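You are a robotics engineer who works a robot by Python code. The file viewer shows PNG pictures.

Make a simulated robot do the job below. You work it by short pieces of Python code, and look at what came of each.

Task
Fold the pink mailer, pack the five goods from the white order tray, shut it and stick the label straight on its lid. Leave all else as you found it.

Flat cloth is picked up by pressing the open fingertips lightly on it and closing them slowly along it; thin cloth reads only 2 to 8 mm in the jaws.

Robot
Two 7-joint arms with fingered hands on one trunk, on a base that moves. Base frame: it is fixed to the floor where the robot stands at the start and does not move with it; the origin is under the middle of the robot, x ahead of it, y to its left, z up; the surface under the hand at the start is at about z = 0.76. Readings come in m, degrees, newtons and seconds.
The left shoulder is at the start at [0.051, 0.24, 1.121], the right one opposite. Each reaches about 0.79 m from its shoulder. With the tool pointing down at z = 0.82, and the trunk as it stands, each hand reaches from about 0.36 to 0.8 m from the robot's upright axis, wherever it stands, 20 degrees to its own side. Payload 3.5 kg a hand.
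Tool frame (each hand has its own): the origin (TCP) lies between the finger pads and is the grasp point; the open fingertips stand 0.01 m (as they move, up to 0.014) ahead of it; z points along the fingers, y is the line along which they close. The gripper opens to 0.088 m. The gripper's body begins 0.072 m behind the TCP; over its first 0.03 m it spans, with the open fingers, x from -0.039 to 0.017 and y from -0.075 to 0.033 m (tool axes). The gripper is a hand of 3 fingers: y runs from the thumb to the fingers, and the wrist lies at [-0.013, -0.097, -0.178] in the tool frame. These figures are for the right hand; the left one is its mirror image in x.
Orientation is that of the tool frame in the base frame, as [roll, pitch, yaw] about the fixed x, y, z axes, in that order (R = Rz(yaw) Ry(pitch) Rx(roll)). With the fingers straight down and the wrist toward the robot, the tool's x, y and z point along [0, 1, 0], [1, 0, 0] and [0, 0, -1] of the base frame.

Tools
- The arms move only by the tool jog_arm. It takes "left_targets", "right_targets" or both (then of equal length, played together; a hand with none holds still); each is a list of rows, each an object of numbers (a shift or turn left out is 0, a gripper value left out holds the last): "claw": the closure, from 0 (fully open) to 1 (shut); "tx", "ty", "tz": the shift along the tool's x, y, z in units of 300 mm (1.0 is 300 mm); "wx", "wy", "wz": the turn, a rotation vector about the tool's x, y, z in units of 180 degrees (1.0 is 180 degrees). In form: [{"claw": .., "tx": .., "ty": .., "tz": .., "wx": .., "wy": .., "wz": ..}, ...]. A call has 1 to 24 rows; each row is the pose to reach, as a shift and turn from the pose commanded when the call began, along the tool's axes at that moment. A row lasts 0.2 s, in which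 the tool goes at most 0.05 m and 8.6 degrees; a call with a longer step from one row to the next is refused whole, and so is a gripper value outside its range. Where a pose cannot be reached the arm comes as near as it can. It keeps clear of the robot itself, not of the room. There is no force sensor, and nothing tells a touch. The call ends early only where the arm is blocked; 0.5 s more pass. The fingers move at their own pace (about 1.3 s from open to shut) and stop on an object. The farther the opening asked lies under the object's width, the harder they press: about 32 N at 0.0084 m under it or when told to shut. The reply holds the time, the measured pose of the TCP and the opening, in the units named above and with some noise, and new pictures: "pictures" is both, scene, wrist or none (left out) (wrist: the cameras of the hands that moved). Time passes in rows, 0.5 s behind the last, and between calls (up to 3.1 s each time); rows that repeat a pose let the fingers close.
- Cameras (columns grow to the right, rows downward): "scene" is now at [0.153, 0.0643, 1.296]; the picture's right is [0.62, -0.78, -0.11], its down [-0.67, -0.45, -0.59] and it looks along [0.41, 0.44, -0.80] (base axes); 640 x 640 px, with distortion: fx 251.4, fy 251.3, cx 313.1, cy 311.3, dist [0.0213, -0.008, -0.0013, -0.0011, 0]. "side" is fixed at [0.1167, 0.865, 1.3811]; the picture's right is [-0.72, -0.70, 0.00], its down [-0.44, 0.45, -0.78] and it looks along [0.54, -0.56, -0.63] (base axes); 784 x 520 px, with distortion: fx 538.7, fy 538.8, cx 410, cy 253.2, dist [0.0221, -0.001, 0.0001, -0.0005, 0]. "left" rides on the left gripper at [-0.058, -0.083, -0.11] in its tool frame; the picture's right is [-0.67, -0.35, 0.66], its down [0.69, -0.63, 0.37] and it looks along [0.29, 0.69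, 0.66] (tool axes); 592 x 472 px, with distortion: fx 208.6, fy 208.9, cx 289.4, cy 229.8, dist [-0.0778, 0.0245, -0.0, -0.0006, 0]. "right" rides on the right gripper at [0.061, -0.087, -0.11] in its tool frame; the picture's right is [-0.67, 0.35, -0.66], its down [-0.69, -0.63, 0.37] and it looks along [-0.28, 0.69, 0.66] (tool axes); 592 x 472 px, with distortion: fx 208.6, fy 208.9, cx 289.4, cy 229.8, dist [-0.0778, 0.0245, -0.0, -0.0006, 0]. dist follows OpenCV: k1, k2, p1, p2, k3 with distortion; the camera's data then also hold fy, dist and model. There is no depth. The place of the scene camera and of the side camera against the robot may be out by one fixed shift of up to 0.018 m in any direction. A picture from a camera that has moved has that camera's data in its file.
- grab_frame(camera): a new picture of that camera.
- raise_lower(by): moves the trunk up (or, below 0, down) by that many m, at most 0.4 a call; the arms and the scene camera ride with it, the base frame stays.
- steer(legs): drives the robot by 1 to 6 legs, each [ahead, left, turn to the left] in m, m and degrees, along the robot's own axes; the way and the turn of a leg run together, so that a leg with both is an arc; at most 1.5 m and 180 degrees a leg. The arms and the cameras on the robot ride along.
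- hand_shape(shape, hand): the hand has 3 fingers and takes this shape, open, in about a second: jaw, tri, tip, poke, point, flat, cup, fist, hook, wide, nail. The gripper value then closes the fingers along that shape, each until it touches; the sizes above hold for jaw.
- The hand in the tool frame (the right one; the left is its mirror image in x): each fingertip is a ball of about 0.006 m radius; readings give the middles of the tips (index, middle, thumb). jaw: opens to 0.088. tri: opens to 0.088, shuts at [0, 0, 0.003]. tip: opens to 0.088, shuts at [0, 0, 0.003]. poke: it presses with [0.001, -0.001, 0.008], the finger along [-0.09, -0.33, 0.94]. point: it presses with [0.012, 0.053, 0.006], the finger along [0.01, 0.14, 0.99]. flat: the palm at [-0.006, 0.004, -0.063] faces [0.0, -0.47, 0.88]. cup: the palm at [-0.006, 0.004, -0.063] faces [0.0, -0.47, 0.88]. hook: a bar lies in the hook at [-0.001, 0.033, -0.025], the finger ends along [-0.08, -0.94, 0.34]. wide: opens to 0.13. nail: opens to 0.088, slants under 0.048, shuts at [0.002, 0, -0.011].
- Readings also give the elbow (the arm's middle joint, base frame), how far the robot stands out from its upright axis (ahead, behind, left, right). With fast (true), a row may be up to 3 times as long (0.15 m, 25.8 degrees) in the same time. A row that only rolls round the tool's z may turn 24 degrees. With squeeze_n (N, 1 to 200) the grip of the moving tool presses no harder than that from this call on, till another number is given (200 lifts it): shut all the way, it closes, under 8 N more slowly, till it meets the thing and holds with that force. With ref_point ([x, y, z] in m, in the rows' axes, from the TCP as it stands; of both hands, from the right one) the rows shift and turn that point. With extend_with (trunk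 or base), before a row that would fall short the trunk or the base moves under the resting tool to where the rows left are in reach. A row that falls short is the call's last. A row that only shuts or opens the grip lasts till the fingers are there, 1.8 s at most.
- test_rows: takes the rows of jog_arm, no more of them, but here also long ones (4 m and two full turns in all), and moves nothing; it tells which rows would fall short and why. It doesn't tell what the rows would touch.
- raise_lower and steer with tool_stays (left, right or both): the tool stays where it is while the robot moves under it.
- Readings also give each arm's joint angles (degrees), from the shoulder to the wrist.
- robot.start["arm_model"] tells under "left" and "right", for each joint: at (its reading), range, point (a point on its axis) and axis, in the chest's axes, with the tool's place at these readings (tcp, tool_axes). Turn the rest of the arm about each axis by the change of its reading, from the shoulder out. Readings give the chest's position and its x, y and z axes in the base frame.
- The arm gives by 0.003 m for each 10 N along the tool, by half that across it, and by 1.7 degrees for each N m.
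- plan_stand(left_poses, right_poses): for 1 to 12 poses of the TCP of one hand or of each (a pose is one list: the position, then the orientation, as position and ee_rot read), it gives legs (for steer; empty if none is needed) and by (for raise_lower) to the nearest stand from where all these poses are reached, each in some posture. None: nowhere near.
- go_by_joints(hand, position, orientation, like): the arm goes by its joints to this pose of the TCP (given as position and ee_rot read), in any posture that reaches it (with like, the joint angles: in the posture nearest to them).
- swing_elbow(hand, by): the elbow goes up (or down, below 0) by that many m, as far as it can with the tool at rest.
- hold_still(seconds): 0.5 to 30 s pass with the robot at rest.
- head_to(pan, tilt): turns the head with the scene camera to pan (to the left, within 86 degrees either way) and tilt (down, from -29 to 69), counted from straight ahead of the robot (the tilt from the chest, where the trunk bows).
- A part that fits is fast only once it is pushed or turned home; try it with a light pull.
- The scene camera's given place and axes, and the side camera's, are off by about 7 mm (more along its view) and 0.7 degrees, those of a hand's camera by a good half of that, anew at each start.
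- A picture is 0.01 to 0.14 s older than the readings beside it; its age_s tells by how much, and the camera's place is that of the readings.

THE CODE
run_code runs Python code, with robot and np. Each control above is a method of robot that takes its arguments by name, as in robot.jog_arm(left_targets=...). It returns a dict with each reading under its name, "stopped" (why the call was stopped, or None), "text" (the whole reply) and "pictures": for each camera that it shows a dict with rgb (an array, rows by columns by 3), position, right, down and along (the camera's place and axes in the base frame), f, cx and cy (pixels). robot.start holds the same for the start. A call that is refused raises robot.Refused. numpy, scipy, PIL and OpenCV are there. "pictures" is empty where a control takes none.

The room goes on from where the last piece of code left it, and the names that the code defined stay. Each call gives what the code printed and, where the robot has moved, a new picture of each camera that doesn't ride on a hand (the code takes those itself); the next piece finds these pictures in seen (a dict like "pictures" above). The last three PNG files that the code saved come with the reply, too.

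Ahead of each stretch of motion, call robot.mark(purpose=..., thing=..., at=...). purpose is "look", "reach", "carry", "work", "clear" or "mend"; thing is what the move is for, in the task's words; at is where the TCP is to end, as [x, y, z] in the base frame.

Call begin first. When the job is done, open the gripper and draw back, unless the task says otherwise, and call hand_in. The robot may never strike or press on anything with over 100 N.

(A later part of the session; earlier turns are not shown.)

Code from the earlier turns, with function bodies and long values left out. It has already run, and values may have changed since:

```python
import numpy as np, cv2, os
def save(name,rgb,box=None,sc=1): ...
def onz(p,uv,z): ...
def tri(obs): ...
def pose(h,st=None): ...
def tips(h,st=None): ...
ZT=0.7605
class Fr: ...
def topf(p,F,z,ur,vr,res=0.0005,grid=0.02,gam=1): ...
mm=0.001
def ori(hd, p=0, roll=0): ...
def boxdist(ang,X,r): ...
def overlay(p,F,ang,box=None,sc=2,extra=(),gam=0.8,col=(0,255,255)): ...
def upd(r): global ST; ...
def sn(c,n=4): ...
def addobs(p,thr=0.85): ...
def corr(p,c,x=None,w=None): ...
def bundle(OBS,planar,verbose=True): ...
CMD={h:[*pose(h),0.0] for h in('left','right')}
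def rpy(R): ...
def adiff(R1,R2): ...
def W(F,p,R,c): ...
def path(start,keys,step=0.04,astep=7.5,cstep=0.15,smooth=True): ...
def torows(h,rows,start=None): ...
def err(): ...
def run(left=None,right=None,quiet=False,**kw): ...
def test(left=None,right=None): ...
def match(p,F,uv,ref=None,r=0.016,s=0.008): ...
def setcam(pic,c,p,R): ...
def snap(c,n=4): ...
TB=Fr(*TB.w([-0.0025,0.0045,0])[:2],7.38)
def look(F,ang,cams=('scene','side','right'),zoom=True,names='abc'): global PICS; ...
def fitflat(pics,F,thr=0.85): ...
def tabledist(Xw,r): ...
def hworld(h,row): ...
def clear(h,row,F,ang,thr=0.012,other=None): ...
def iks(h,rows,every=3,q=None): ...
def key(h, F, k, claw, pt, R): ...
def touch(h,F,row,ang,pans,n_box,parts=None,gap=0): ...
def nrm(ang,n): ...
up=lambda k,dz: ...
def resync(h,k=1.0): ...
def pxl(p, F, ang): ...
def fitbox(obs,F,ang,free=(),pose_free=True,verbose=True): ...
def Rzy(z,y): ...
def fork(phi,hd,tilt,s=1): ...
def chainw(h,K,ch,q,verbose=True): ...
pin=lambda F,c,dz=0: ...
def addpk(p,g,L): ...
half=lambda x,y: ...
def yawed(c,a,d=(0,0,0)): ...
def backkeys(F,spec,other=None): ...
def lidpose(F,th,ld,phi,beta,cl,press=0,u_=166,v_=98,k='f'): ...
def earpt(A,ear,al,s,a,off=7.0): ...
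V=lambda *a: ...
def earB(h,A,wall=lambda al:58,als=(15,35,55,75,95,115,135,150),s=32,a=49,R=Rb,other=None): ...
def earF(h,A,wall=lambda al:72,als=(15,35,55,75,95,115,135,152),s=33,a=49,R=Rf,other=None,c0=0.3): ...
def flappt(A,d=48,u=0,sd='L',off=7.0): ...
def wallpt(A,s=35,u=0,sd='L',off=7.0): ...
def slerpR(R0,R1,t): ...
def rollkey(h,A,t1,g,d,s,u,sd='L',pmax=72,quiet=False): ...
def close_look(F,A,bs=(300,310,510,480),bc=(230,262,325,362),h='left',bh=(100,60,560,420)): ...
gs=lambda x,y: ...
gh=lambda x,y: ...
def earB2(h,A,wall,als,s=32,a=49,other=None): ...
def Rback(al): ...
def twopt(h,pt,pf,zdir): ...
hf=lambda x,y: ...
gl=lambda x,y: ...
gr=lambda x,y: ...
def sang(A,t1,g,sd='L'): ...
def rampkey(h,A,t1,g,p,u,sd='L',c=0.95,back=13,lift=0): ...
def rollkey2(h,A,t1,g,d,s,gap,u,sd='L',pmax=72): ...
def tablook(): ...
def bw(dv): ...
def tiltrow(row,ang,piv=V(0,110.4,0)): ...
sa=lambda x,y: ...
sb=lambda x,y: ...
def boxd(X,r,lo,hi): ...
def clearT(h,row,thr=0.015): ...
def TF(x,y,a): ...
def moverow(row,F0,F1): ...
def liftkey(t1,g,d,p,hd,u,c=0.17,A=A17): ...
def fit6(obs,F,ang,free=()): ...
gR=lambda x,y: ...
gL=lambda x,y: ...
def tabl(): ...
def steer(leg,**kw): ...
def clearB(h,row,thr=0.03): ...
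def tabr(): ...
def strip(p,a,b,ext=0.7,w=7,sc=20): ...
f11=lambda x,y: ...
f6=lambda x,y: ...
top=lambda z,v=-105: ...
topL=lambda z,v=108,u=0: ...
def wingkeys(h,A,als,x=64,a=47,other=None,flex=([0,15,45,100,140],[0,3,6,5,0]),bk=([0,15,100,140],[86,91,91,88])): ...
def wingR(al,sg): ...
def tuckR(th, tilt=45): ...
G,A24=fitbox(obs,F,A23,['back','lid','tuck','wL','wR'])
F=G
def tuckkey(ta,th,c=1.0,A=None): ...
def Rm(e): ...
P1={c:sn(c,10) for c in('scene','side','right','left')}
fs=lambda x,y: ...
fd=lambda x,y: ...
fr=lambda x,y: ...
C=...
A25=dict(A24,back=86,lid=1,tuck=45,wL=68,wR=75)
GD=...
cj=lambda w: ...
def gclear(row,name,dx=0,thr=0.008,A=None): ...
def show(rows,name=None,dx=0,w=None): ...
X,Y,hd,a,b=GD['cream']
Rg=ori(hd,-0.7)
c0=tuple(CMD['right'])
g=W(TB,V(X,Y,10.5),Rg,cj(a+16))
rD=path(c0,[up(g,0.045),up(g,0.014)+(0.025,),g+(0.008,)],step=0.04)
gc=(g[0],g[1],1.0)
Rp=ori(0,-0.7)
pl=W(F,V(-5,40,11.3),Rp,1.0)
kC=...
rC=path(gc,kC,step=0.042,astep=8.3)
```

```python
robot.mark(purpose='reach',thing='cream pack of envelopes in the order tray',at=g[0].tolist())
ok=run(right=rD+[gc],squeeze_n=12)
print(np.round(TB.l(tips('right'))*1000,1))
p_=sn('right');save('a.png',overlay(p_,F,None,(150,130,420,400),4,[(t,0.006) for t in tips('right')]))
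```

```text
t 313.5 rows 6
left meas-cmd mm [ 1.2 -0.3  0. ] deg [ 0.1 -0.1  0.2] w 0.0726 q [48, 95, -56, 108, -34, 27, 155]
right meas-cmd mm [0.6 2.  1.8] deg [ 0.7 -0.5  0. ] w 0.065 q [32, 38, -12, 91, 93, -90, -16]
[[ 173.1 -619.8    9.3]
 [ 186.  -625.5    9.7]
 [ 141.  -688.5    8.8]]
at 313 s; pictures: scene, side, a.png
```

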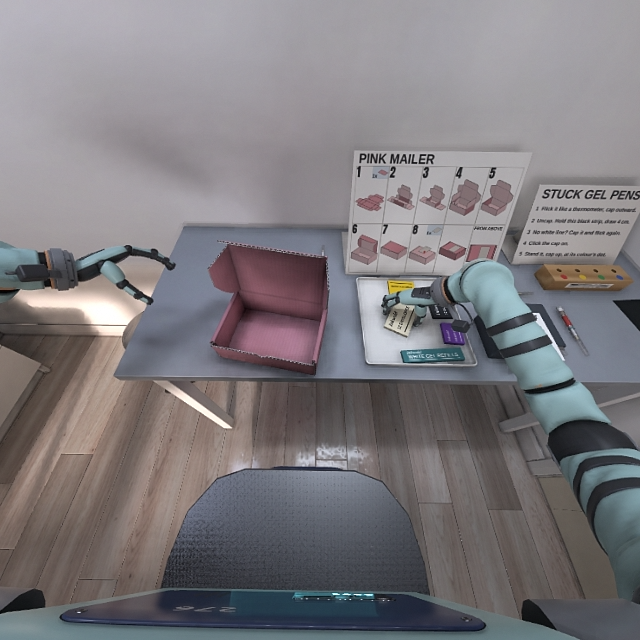

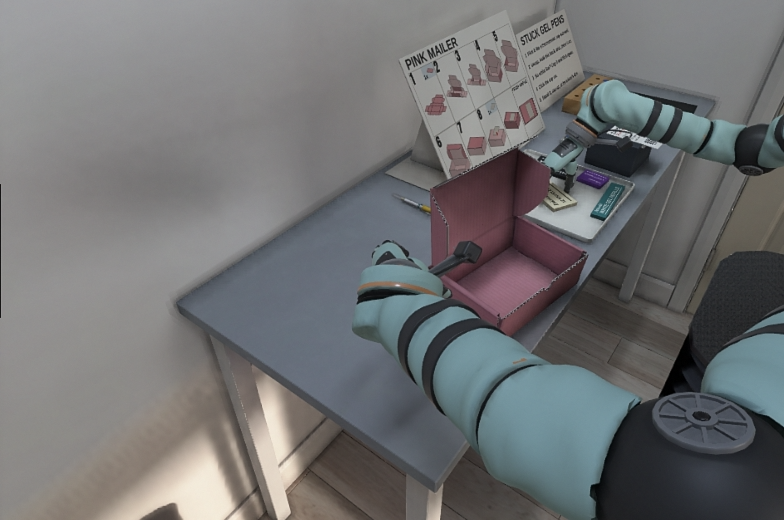

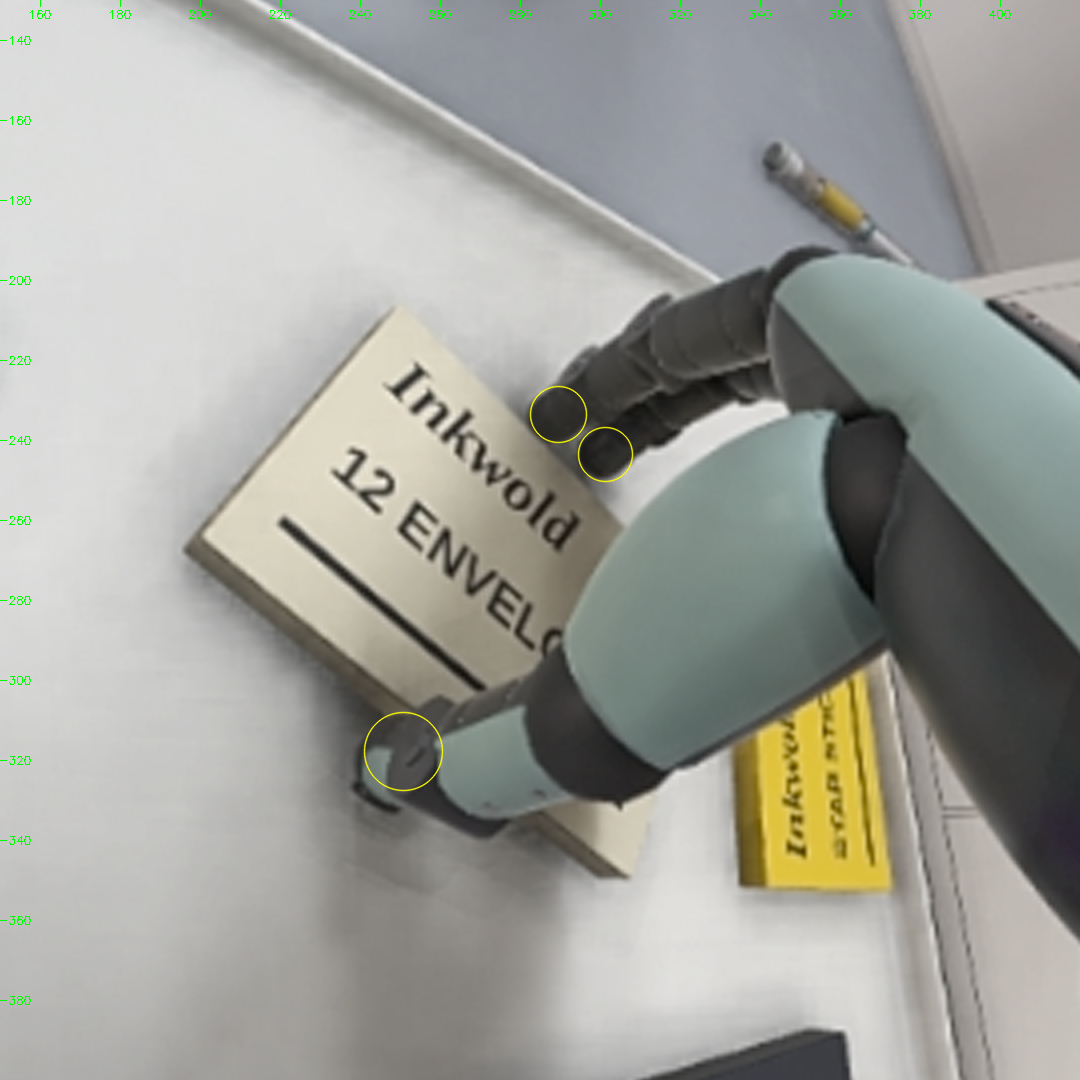

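```python
g2=up(gc,0.0015)
ok=run(right=[g2,g2],squeeze_n=15)
print(np.round(TB.l(tips('right'))*1000,1))
p_=sn('right');save('a.png',overlay(p_,F,None,(150,130,420,400),4,[(t,0.006) for t in tips('right')]))
```

```text
t 314.4 rows 2
left meas-cmd mm [ 1.3 -0.7  0.2] deg [ 0.1 -0.1  0.2] w 0.0726 q [48, 95, -56, 108, -34, 27, 155]
right meas-cmd mm [-0.2 -0.2  0.5] deg [ 0.3 -0.2 -0.1] w 0.0543 q [33, 39, -12, 91, 94, -90, -15]
[[ 169.5 -623.9    9.1]
 [ 182.2 -630.4    9.4]
 [ 142.6 -686.    10.6]]
at 314 s; pictures: scene, side, a.png
```

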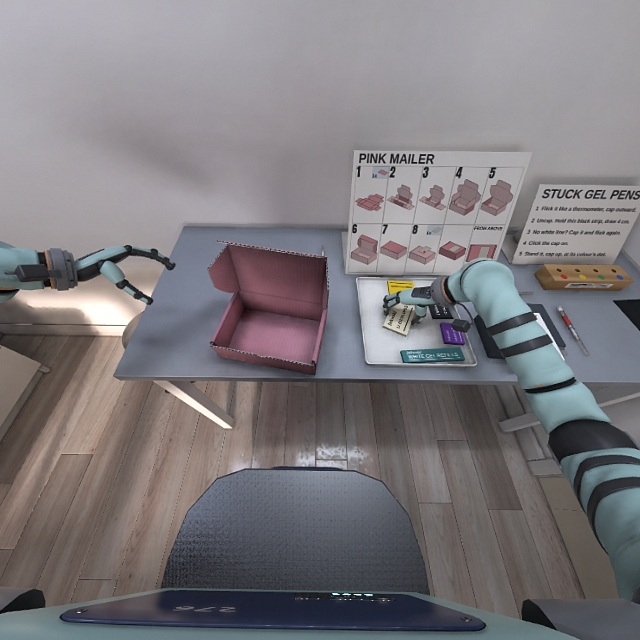

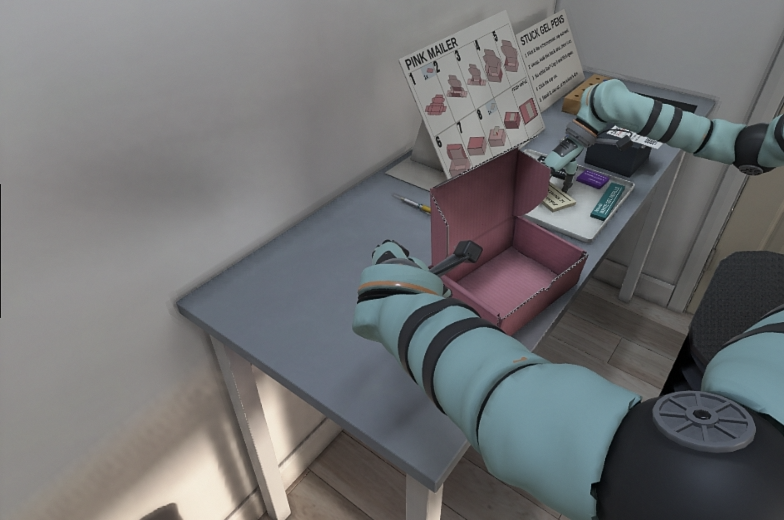

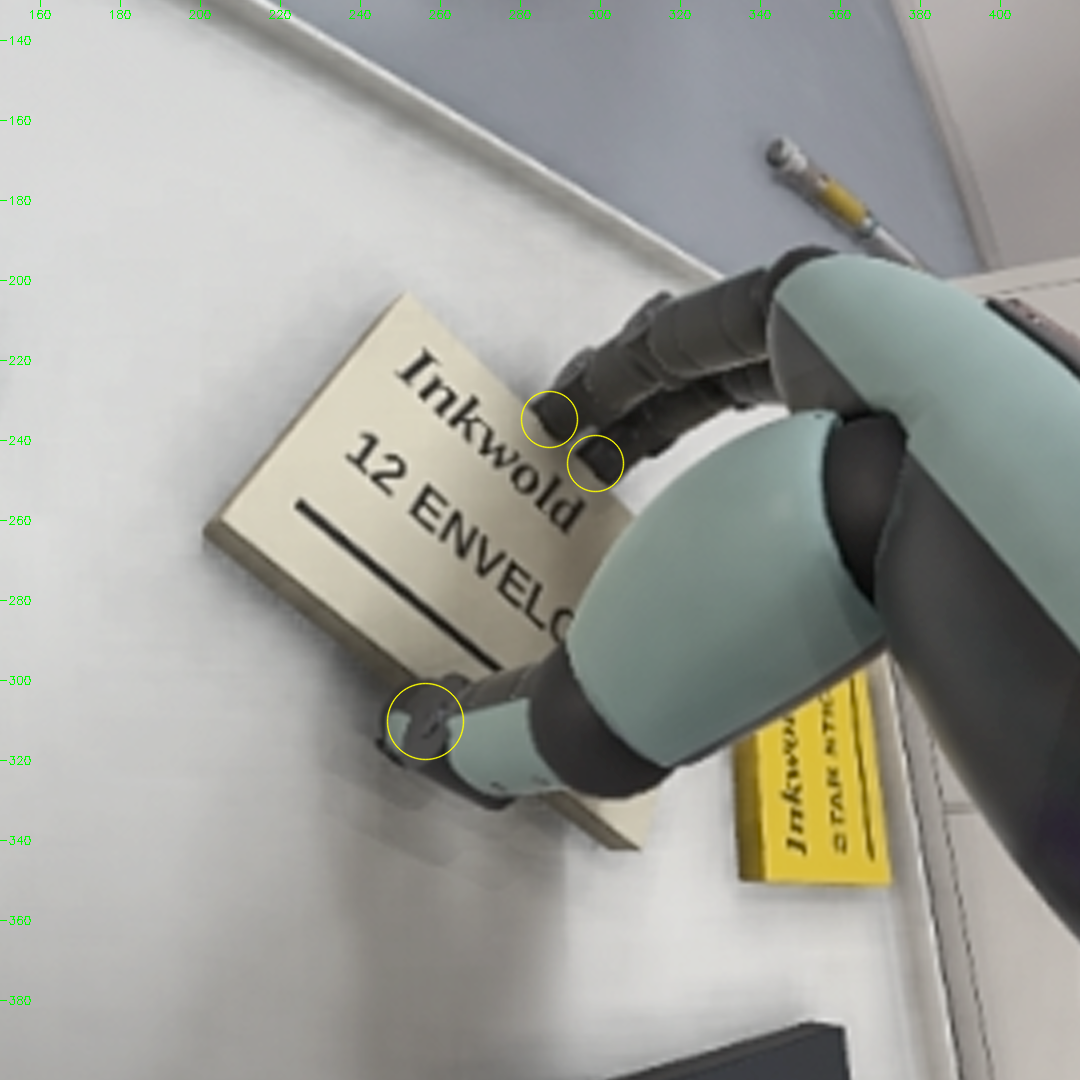

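```python
pl=W(F,V(-5,40,12),Rp,1.0)
kC=[up(g2,0.018)+(0.012,),W(TB,V(X-15,Y+15,68),ori(hd-10,-0.7),1.0),W(F,V(-42,-180,104),ori(34,-0.7),1.0),W(F,V(-48,-95,102),ori(12,-0.7),1.0),W(F,V(-20,5,97),Rp,1.0),up(pl,0.05),up(pl,0.012)+(0.025,),pl+(0.008,)]
rC=path(g2,kC,step=0.042,astep=8.3)
robot.mark(purpose='carry',thing='cream pack into the pink mailer',at=pl[0].tolist())
ok=run(right=rC)
print(np.round(F.l(tips('right'))*1000,1))
look(F,A25,['scene','right','left'])
```

```text
t 318.3 rows 18
left meas-cmd mm [ 1.5 -0.7  0.2] deg [ 0.1 -0.1  0.2] w 0.0726 q [48, 95, -56, 109, -34, 27, 155]
right meas-cmd mm [1.6 0.8 1. ] deg [-0.  -0.2 -0. ] w 0.0518 q [64, 0, -64, 80, 52, -120, 130]
[[ 32.1  45.7   9.4]
 [ 32.1  32.1   9.6]
 [-34.2  41.1  10. ]]
at 318 s; pictures: scene, side, a.png, b.png, c.png
```

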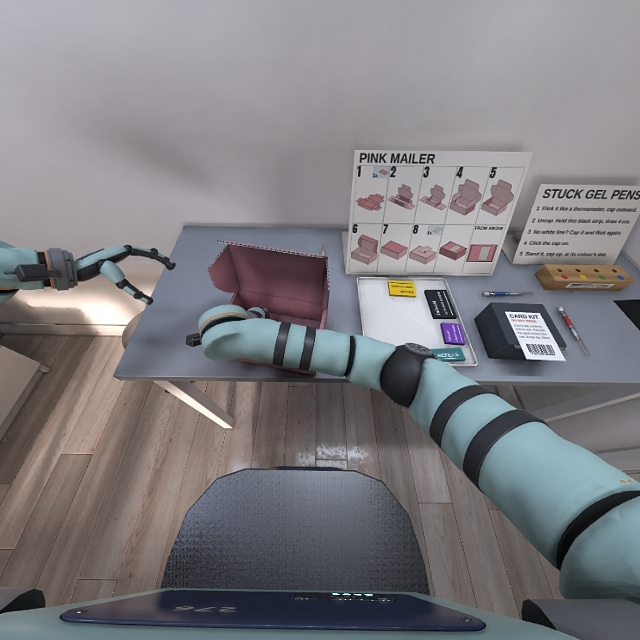

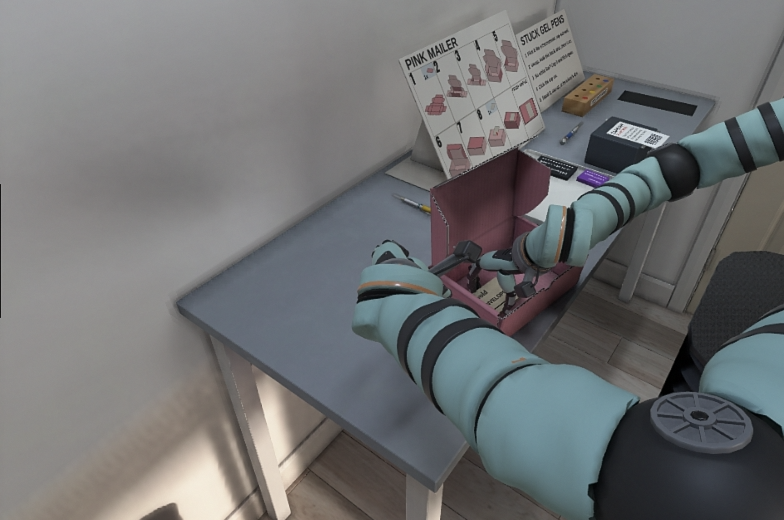

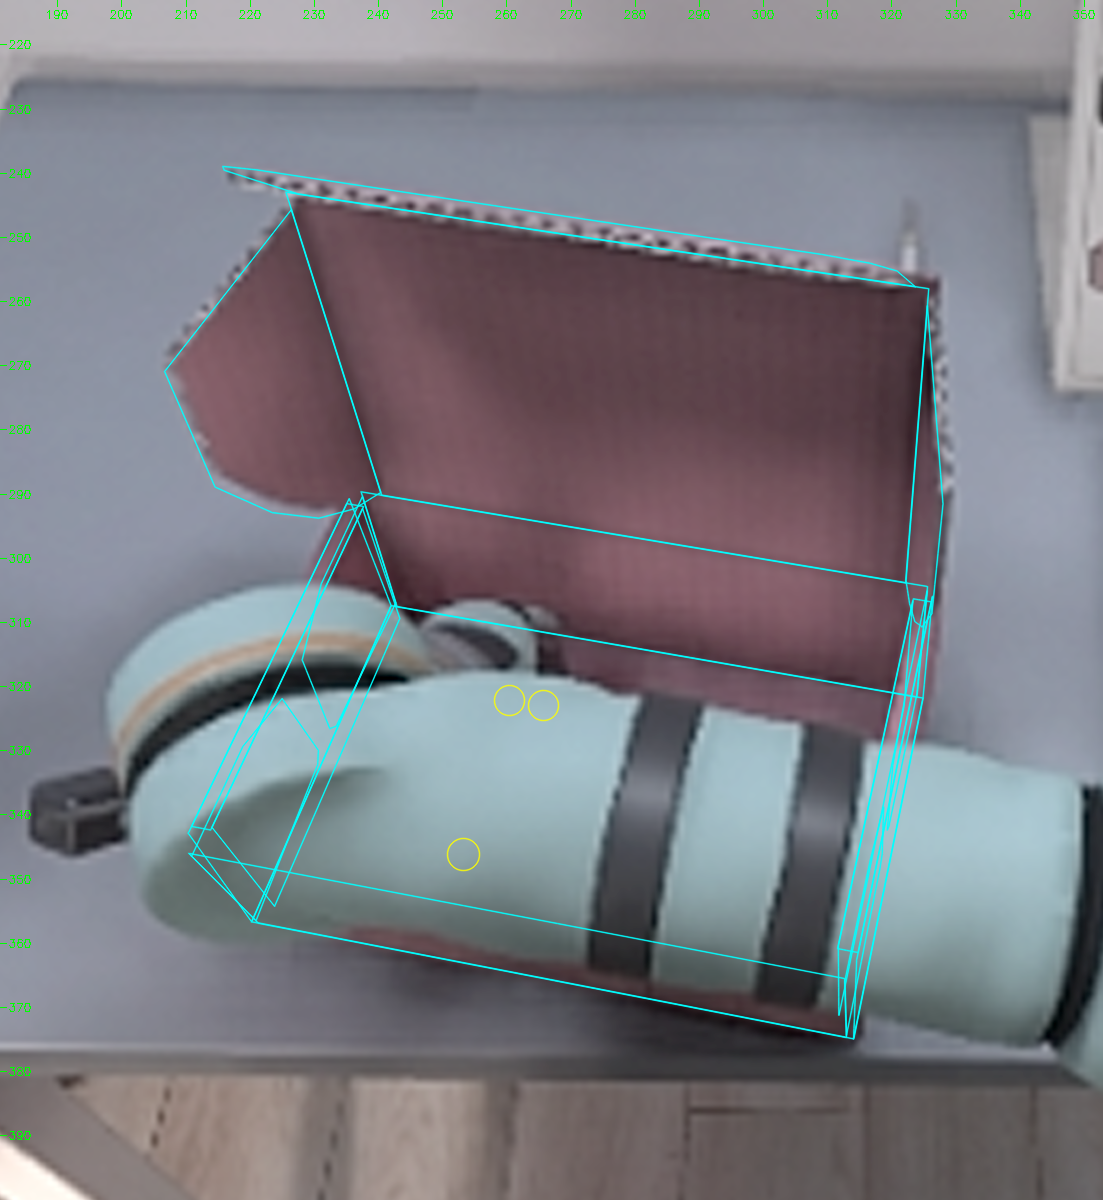

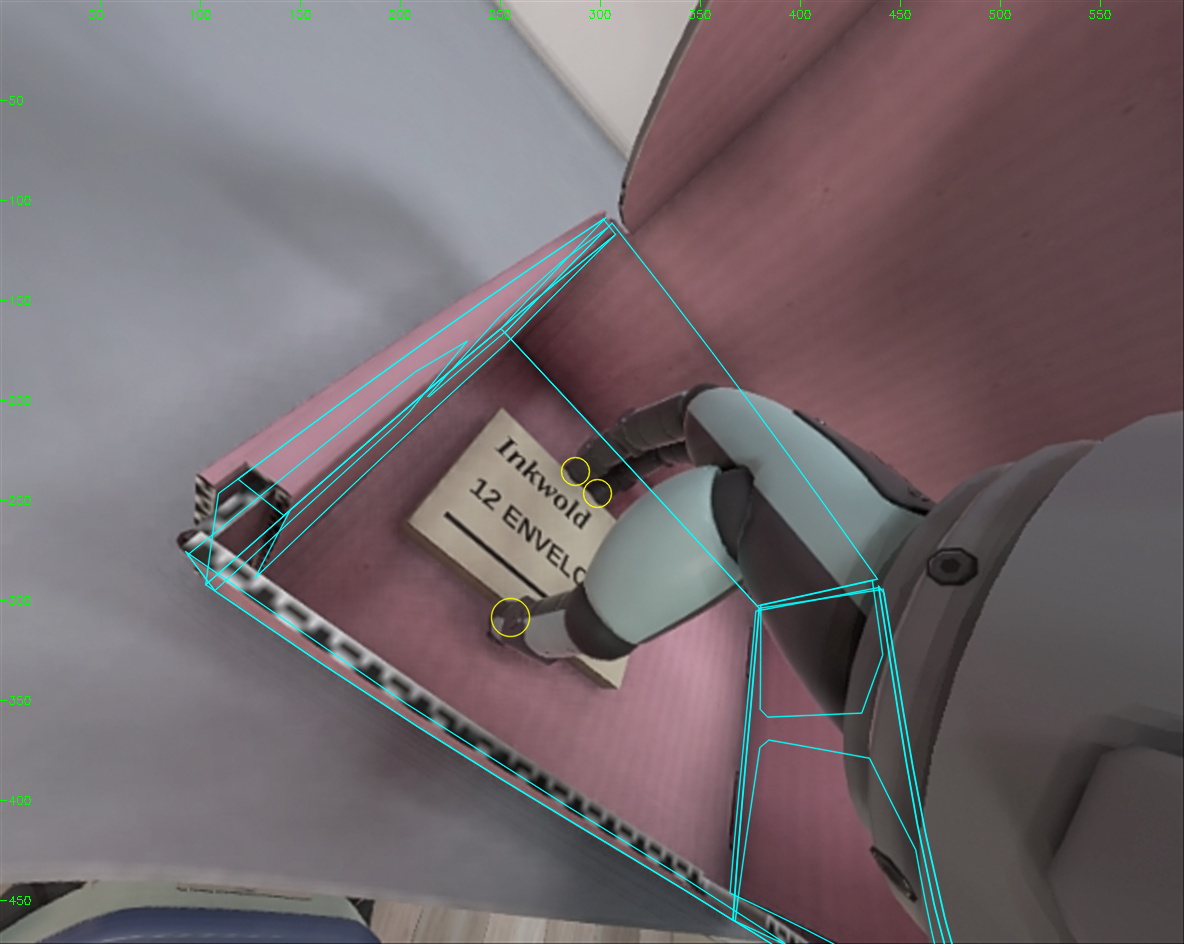

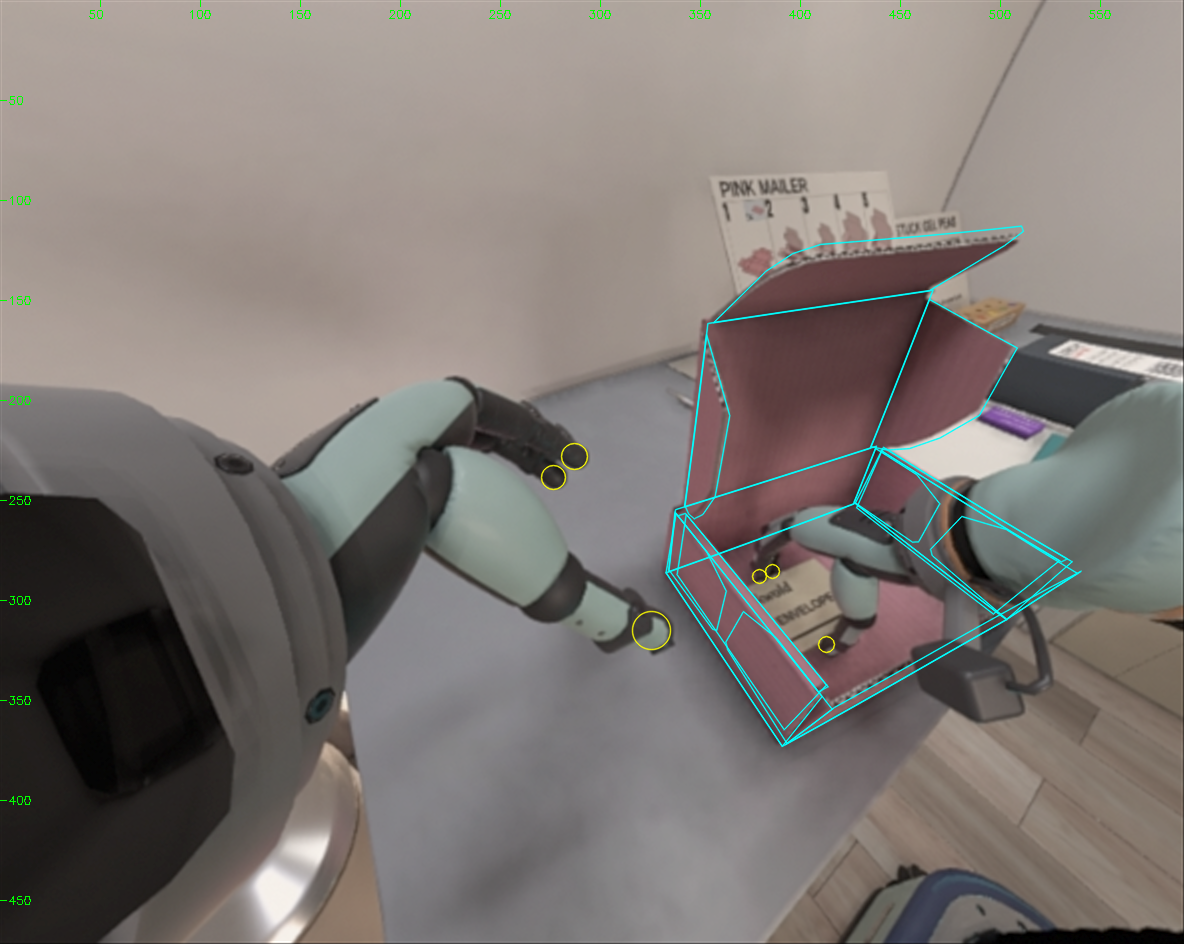

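```python
c0=tuple(CMD['right']);co=cj(70);rel=(c0[0],c0[1],co)
X,Y,hd,a,b=GD['black'];Rg=ori(hd,-0.7)
pre=W(TB,V(X-4,Y+2,62),Rg,0.0)
kO=[up(rel,0.03)+(0.025,),W(F,V(-12,25,88),Rp,co),W(F,V(-40,-35,104),Rp,0.35),W(F,V(-50,-115,106),ori(3,-0.7),0.35),W(F,V(-35,-205,104),ori(7,-0.7),0.25),W(TB,V(X-50,Y+55,88),Rg,0.05),pre]
rO=[rel]+path(rel,kO,step=0.045,astep=8.3)
show(rO);t=test(right=rO)
if 'every row' in t['text']:
    robot.mark(purpose='clear',thing='cream pack in the mailer',at=rO[4][0].tolist())
    robot.mark(purpose='reach',thing='black pack of cards in the order tray',at=TB.w(V(X,Y,12)).tolist())
    ok=run(right=rO)
    if ok:
        r=upd(robot.hand_shape(shape='wide',hand='right'));print(r['stopped']);CMD['right'][2]=0.0;err()
        p_,R_=pose('right');print(np.round((np.array(tips('right'))-p_)@R_*1000,1))
PICS={c:sn(c,6) for c in('scene','side','right','left')}
save('a.png',overlay(PICS['right'],F,None,None,2,[(t,0.006) for t in tips('right')]))
save('b.png',topf(PICS['right'],TB,0.0115,(0.0,0.33),(-0.86,-0.53),0.0003,0.02))
save('c.png',topf(PICS['scene'],F,0.010,(-0.1,0.1),(-0.13,0.13),0.0003,0.02))
```

```text
0 [-5. 40. 12.] 0.2 idx/floor 1, mid/floor 0, thb/floor 3, idx/table 3, mid/table 2, thb/table 5  
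1 [-5. 40. 34.] 0.2   
2 [-8. 33. 73.] 0.2   
3 [-21.   9.  96.] 0.24   
4 [-39. -33. 104.] 0.35   
5 [-48. -74. 105.] 0.35   
6 [ -50. -116.  106.] 0.35   
7 [ -45. -159.  105.] 0.32   
8 [ -36. -200.  104.] 0.26   
9 [ -21. -234.  103.] 0.21   
10 [   6. -264.  101.] 0.17   
11 [  41. -292.   98.] 0.13   
12 [  79. -318.   94.] 0.09   
13 [ 115. -344.   89.] 0.06   
14 [ 146. -369.   79.] 0.03   
15 [ 177. -393.   62.] 0.0   
every row is in reach
right fingertips at the last pose, as now bent (base frame): [[0.648, -0.127, 0.819], [0.651, -0.141, 0.818], [0.583, -0.141, 0.819]]
t 322.9 rows 16
left meas-cmd mm [ 0.9 -2.5  1.8] deg [ 0.3 -0.1  0.1] w 0.0726 q [48, 95, -56, 108, -34, 27, 155]
right meas-cmd mm [ 0.4 -2.2  0.5] deg [ 0.1  0.  -0.2] w 0.0881 q [46, 72, -46, 100, 68, -62, 61]
None
left meas-cmd mm [ 1.2 -2.6  1.5] deg [ 0.3 -0.1  0.1] w 0.0726 q [48, 95, -56, 108, -34, 27, 155]
right meas-cmd mm [0.4 0.1 0.1] deg [ 0.1  0.  -0.2] w 0.1288 q [46, 72, -46, 99, 68, -62, 61]
[[  4.9  69.2 -12.2]
 [ -9.3  70.2 -10.7]
 [ -0.5 -69.7 -11.5]]
at 324 s; pictures: scene, side, a.png, b.png, c.png
```

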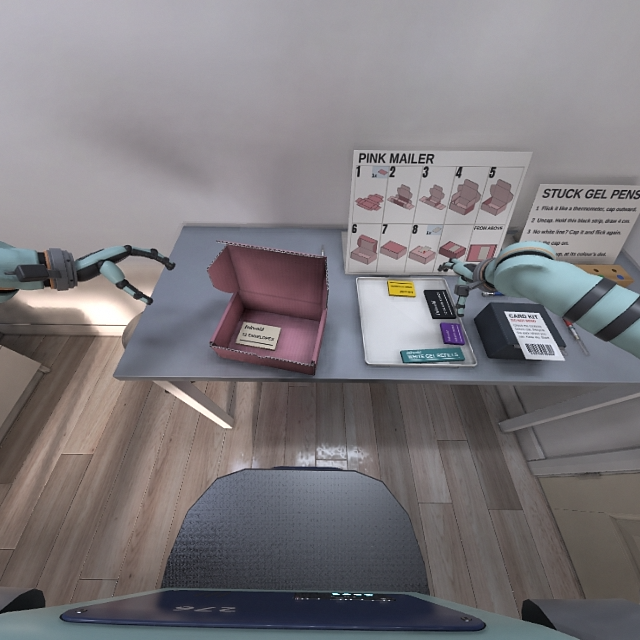

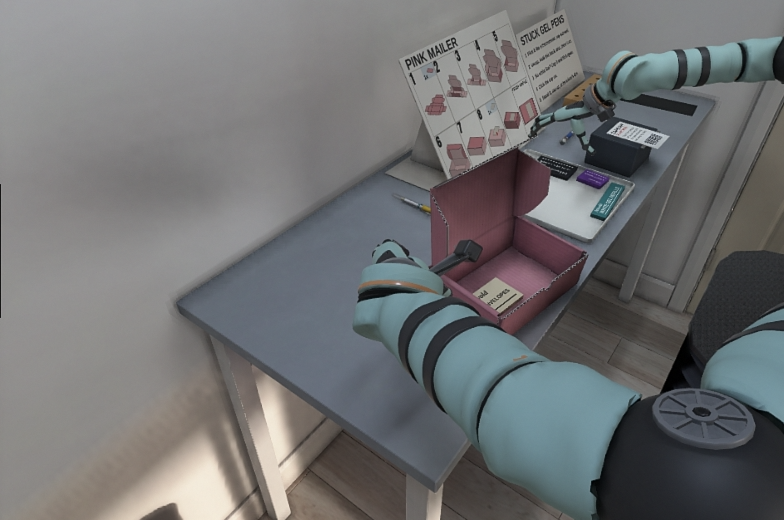

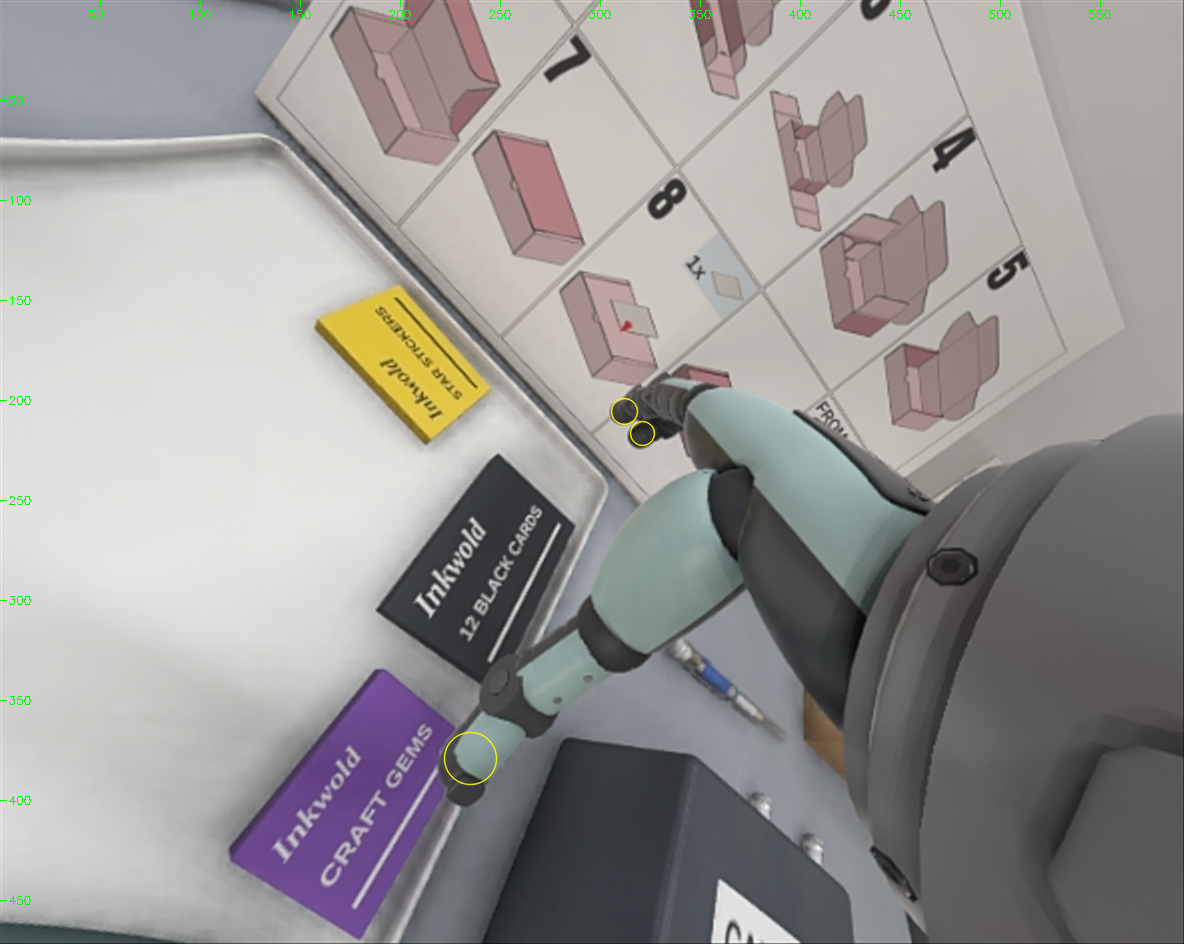

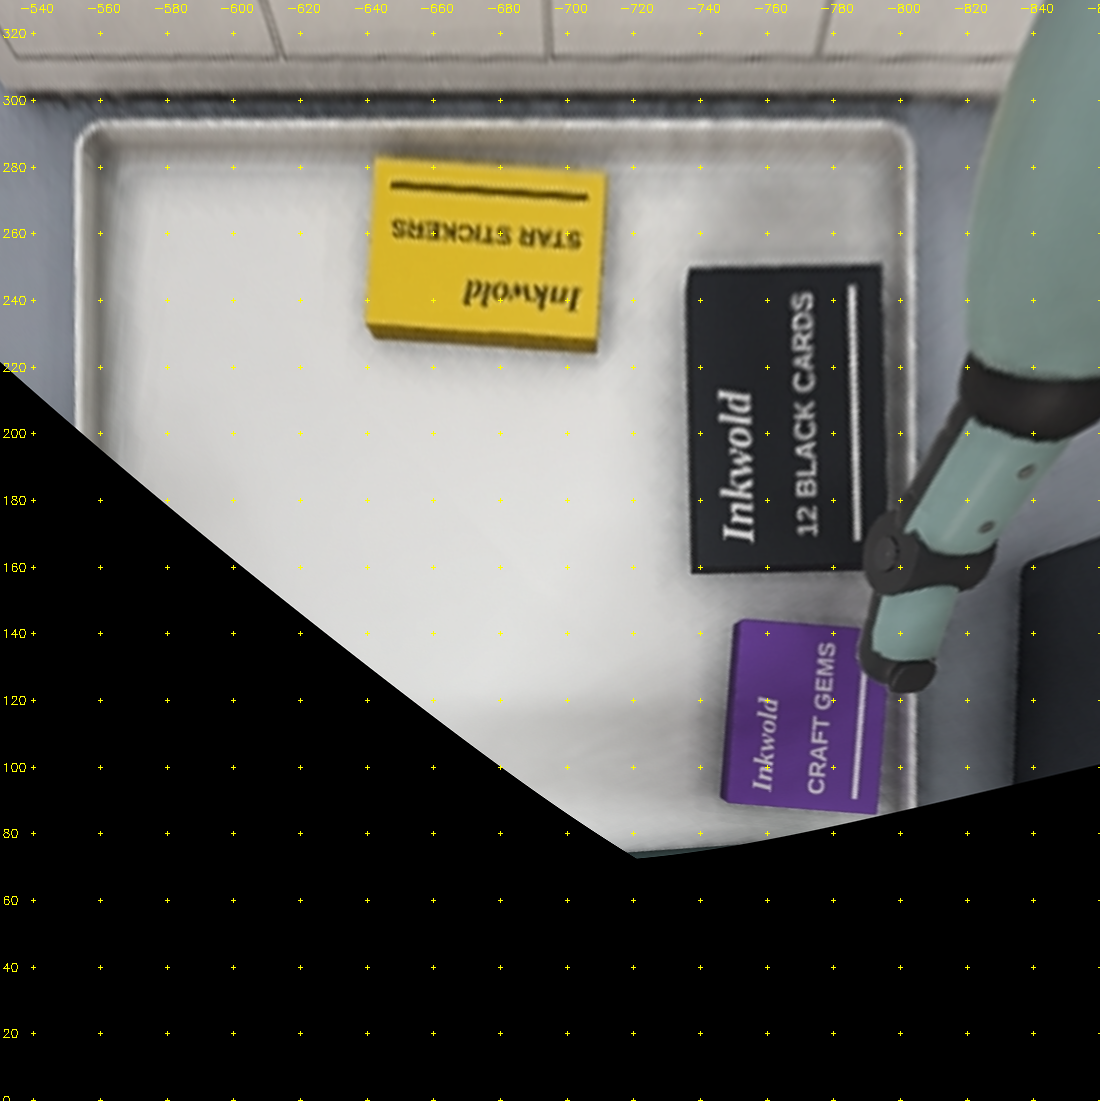

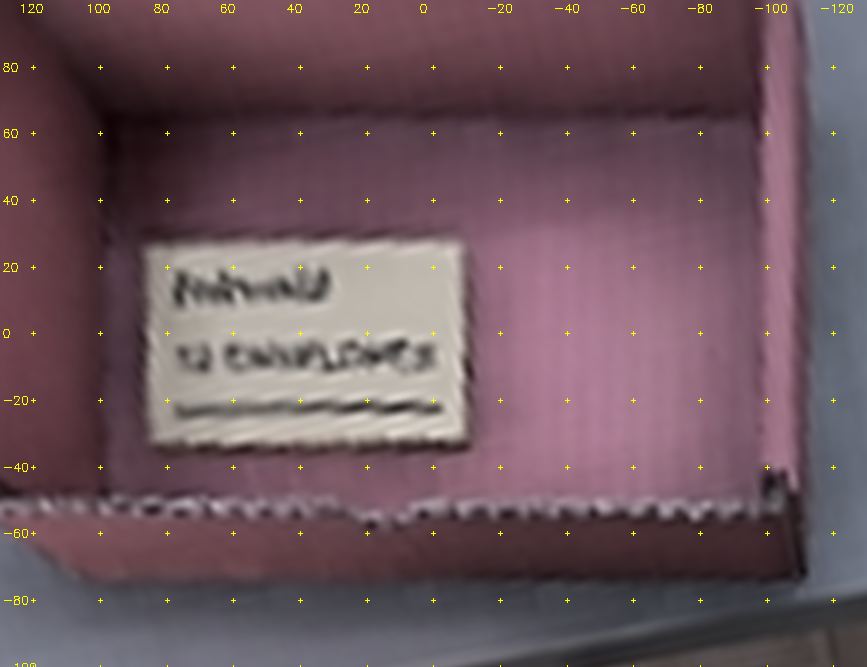

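```python
c0=tuple(CMD['right']);Rg=ori(0.8,-0.5)
g=W(TB,V(204.5,-764,21),Rg,0.24)
rD=path(c0,[g+(0.016,)],cstep=0.1)
ok=run(right=rD)
p_,R_=pose('right');print(np.round((np.array(tips('right'))-p_)@R_*1000,1));print(np.round(TB.l(tips('right'))*1000,1))
PICS={c:sn(c,6) for c in('scene','side','right')}
ex=[(t,0.006) for t in tips('right')]
save('a.png',overlay(PICS['right'],F,None,(100,150,400,450),4,ex))
save('b.png',overlay(PICS['side'],F,None,(520,120,630,200),10,ex))
save('c.png',overlay(PICS['scene'],F,None,(400,260,490,350),11,ex))
```

```text
t 325.6 rows 3
left meas-cmd mm [ 1.2 -2.5  1.5] deg [-0.  -0.1  0.2] w 0.0726 q [48, 95, -56, 108, -34, 27, 155]
right meas-cmd mm [ 0.  -0.4 -0.1] deg [0.2 0.  0.1] w 0.0997 q [44, 67, -47, 94, 63, -58, 58]
[[  5.3  49.8   1.1]
 [ -8.3  52.6   1.4]
 [  0.6 -52.   -1.5]]
[[ 254.2 -758.3   19.4]
 [ 257.2 -771.9   19. ]
 [ 152.5 -764.7   22.9]]
at 326 s; pictures: scene, side, a.png, b.png, c.png
```

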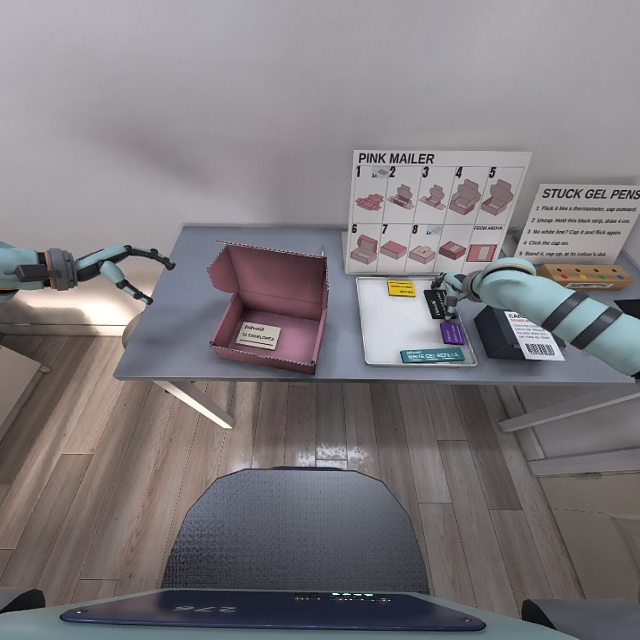

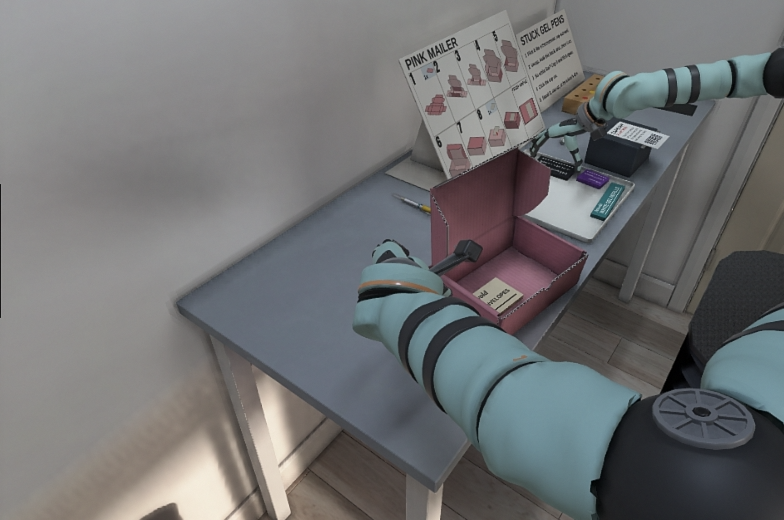

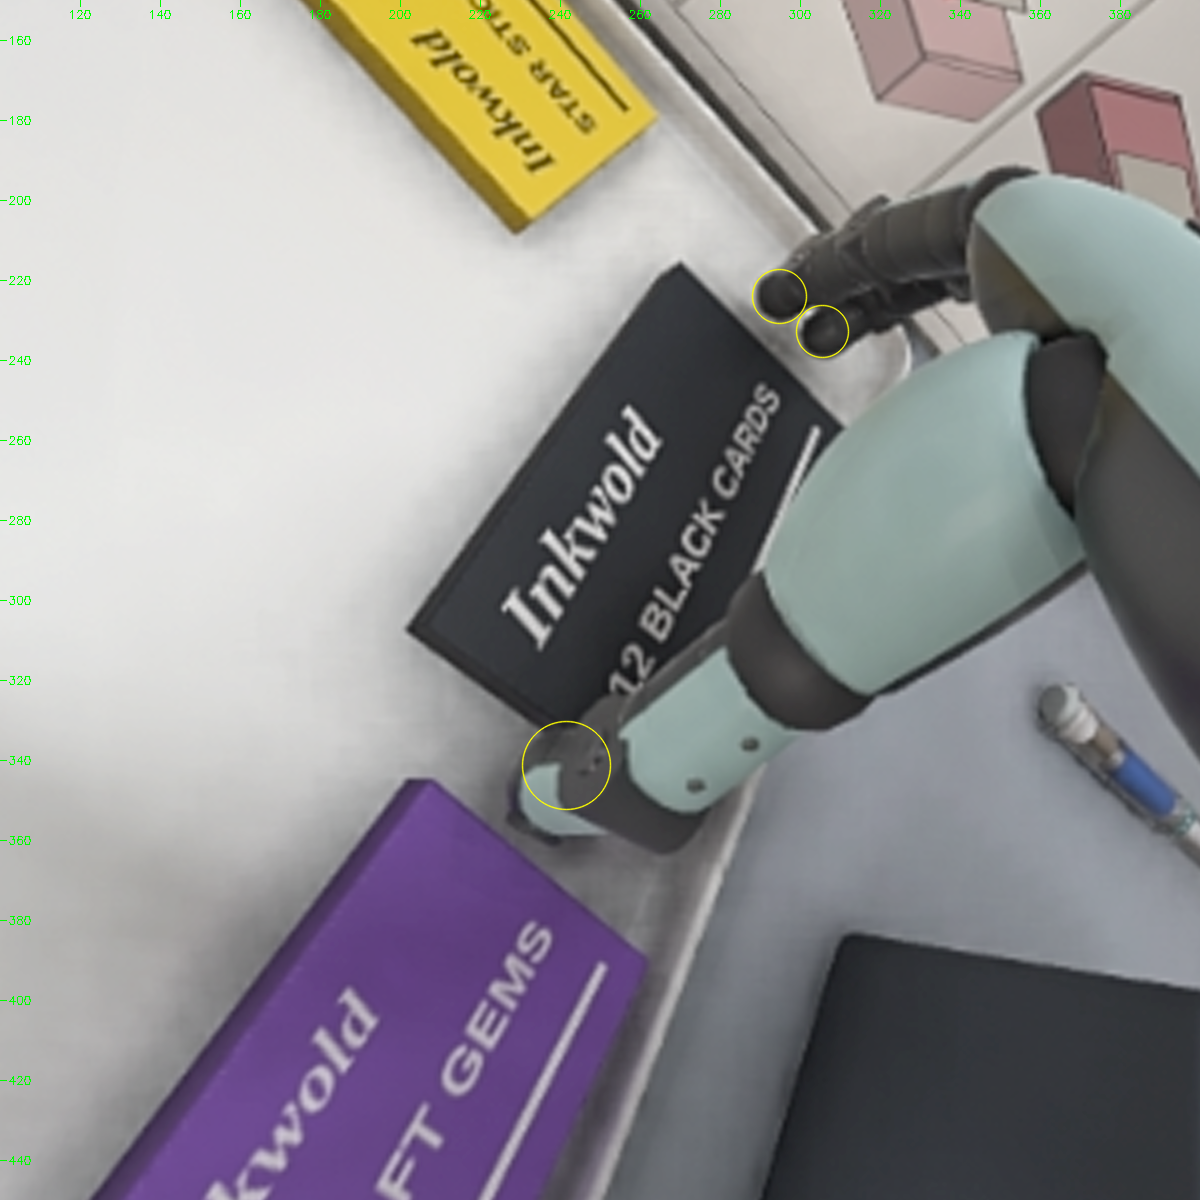

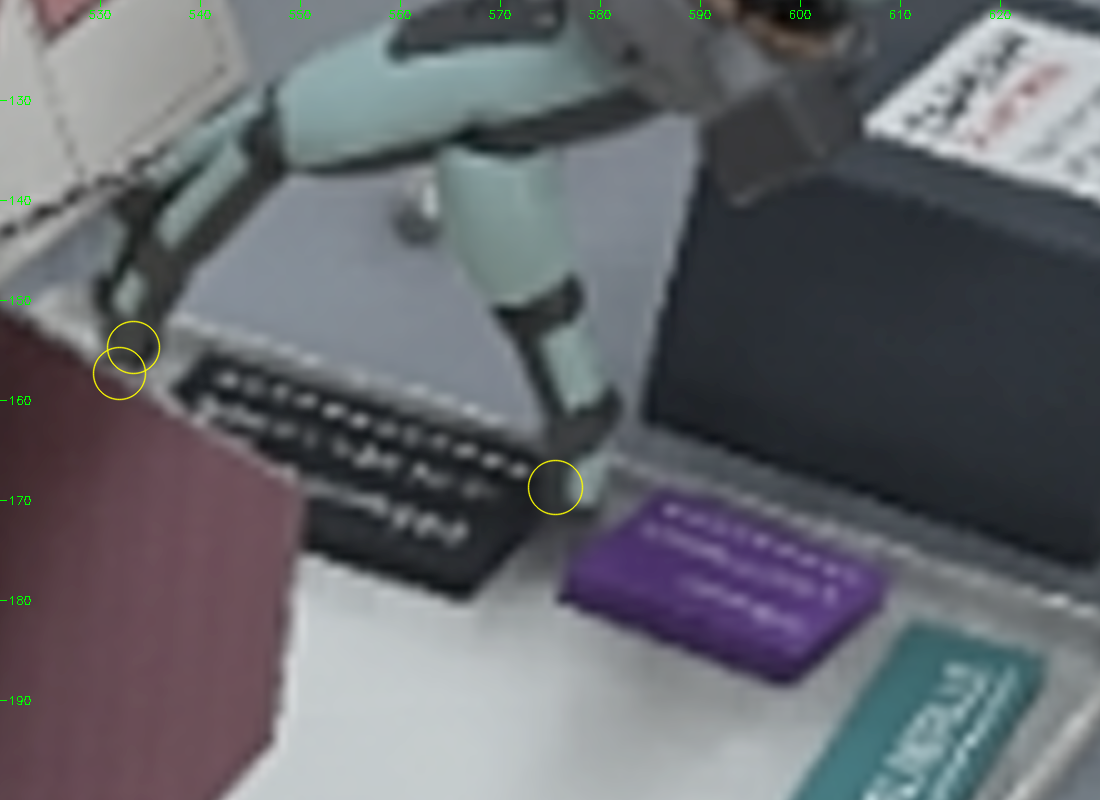

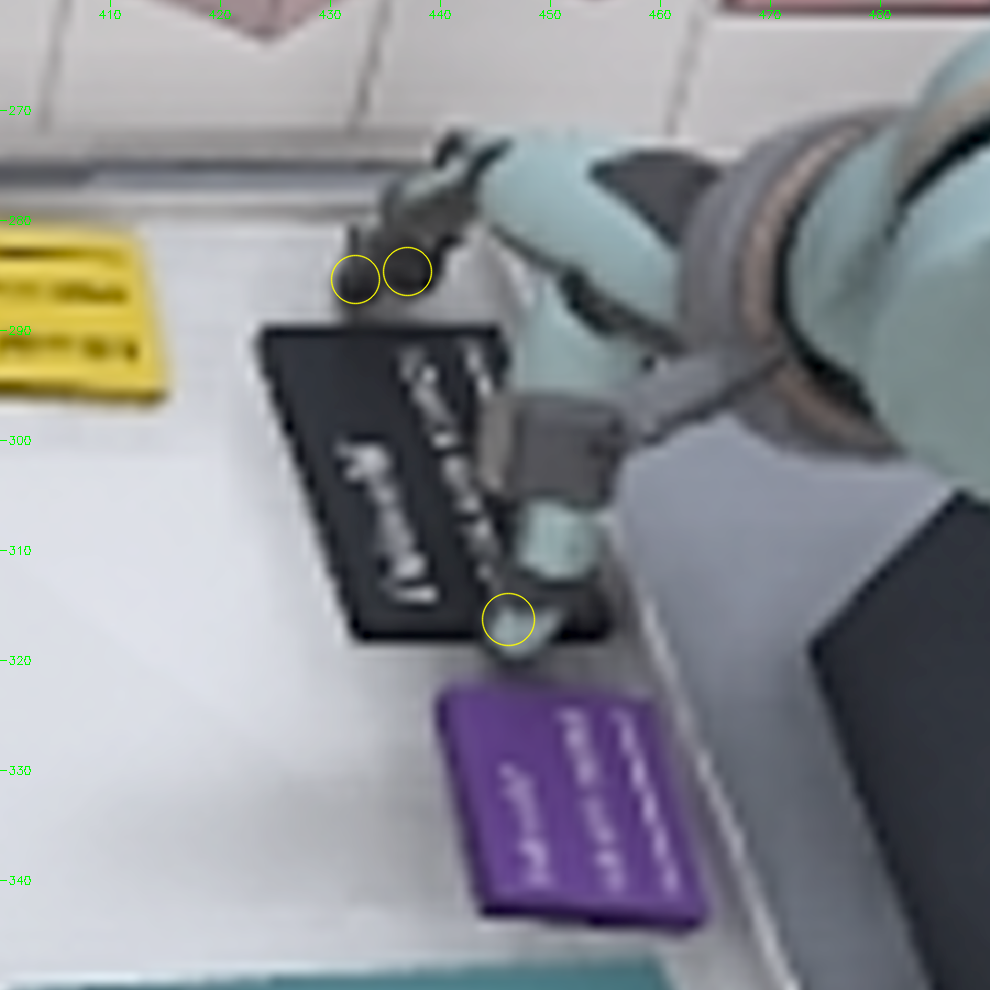

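```python
Rg=ori(0.8,1.2)
g1_=W(TB,V(206.2,-764,15),Rg,0.212);g=W(TB,V(206.2,-764,10.4),Rg,0.212);gc=W(TB,V(205,-764,10.6),Rg,1.0)
ok=run(right=[g1_,g,g,gc,gc],squeeze_n=15)
print(np.round(TB.l(tips('right'))*1000,1))
PICS={c:sn(c,6) for c in('side','right')}
ex=[(t,0.006) for t in tips('right')]
save('a.png',overlay(PICS['right'],F,None,(100,150,400,450),4,ex))
save('b.png',overlay(PICS['side'],F,None,(520,120,630,200),10,ex))
```

```text
t 327.1 rows 5
left meas-cmd mm [0.1 1.1 0.7] deg [-0.  -0.1  0.2] w 0.0726 q [48, 95, -56, 108, -34, 27, 155]
right meas-cmd mm [-0.8 -0.2  5.1] deg [0.1 1.  0. ] w 0.0869 q [44, 66, -47, 94, 61, -56, 58]
[[ 252.6 -759.2   13.4]
 [ 250.4 -772.4   13.4]
 [ 148.4 -764.1   17.1]]
at 327 s; pictures: scene, side, a.png, b.png
```

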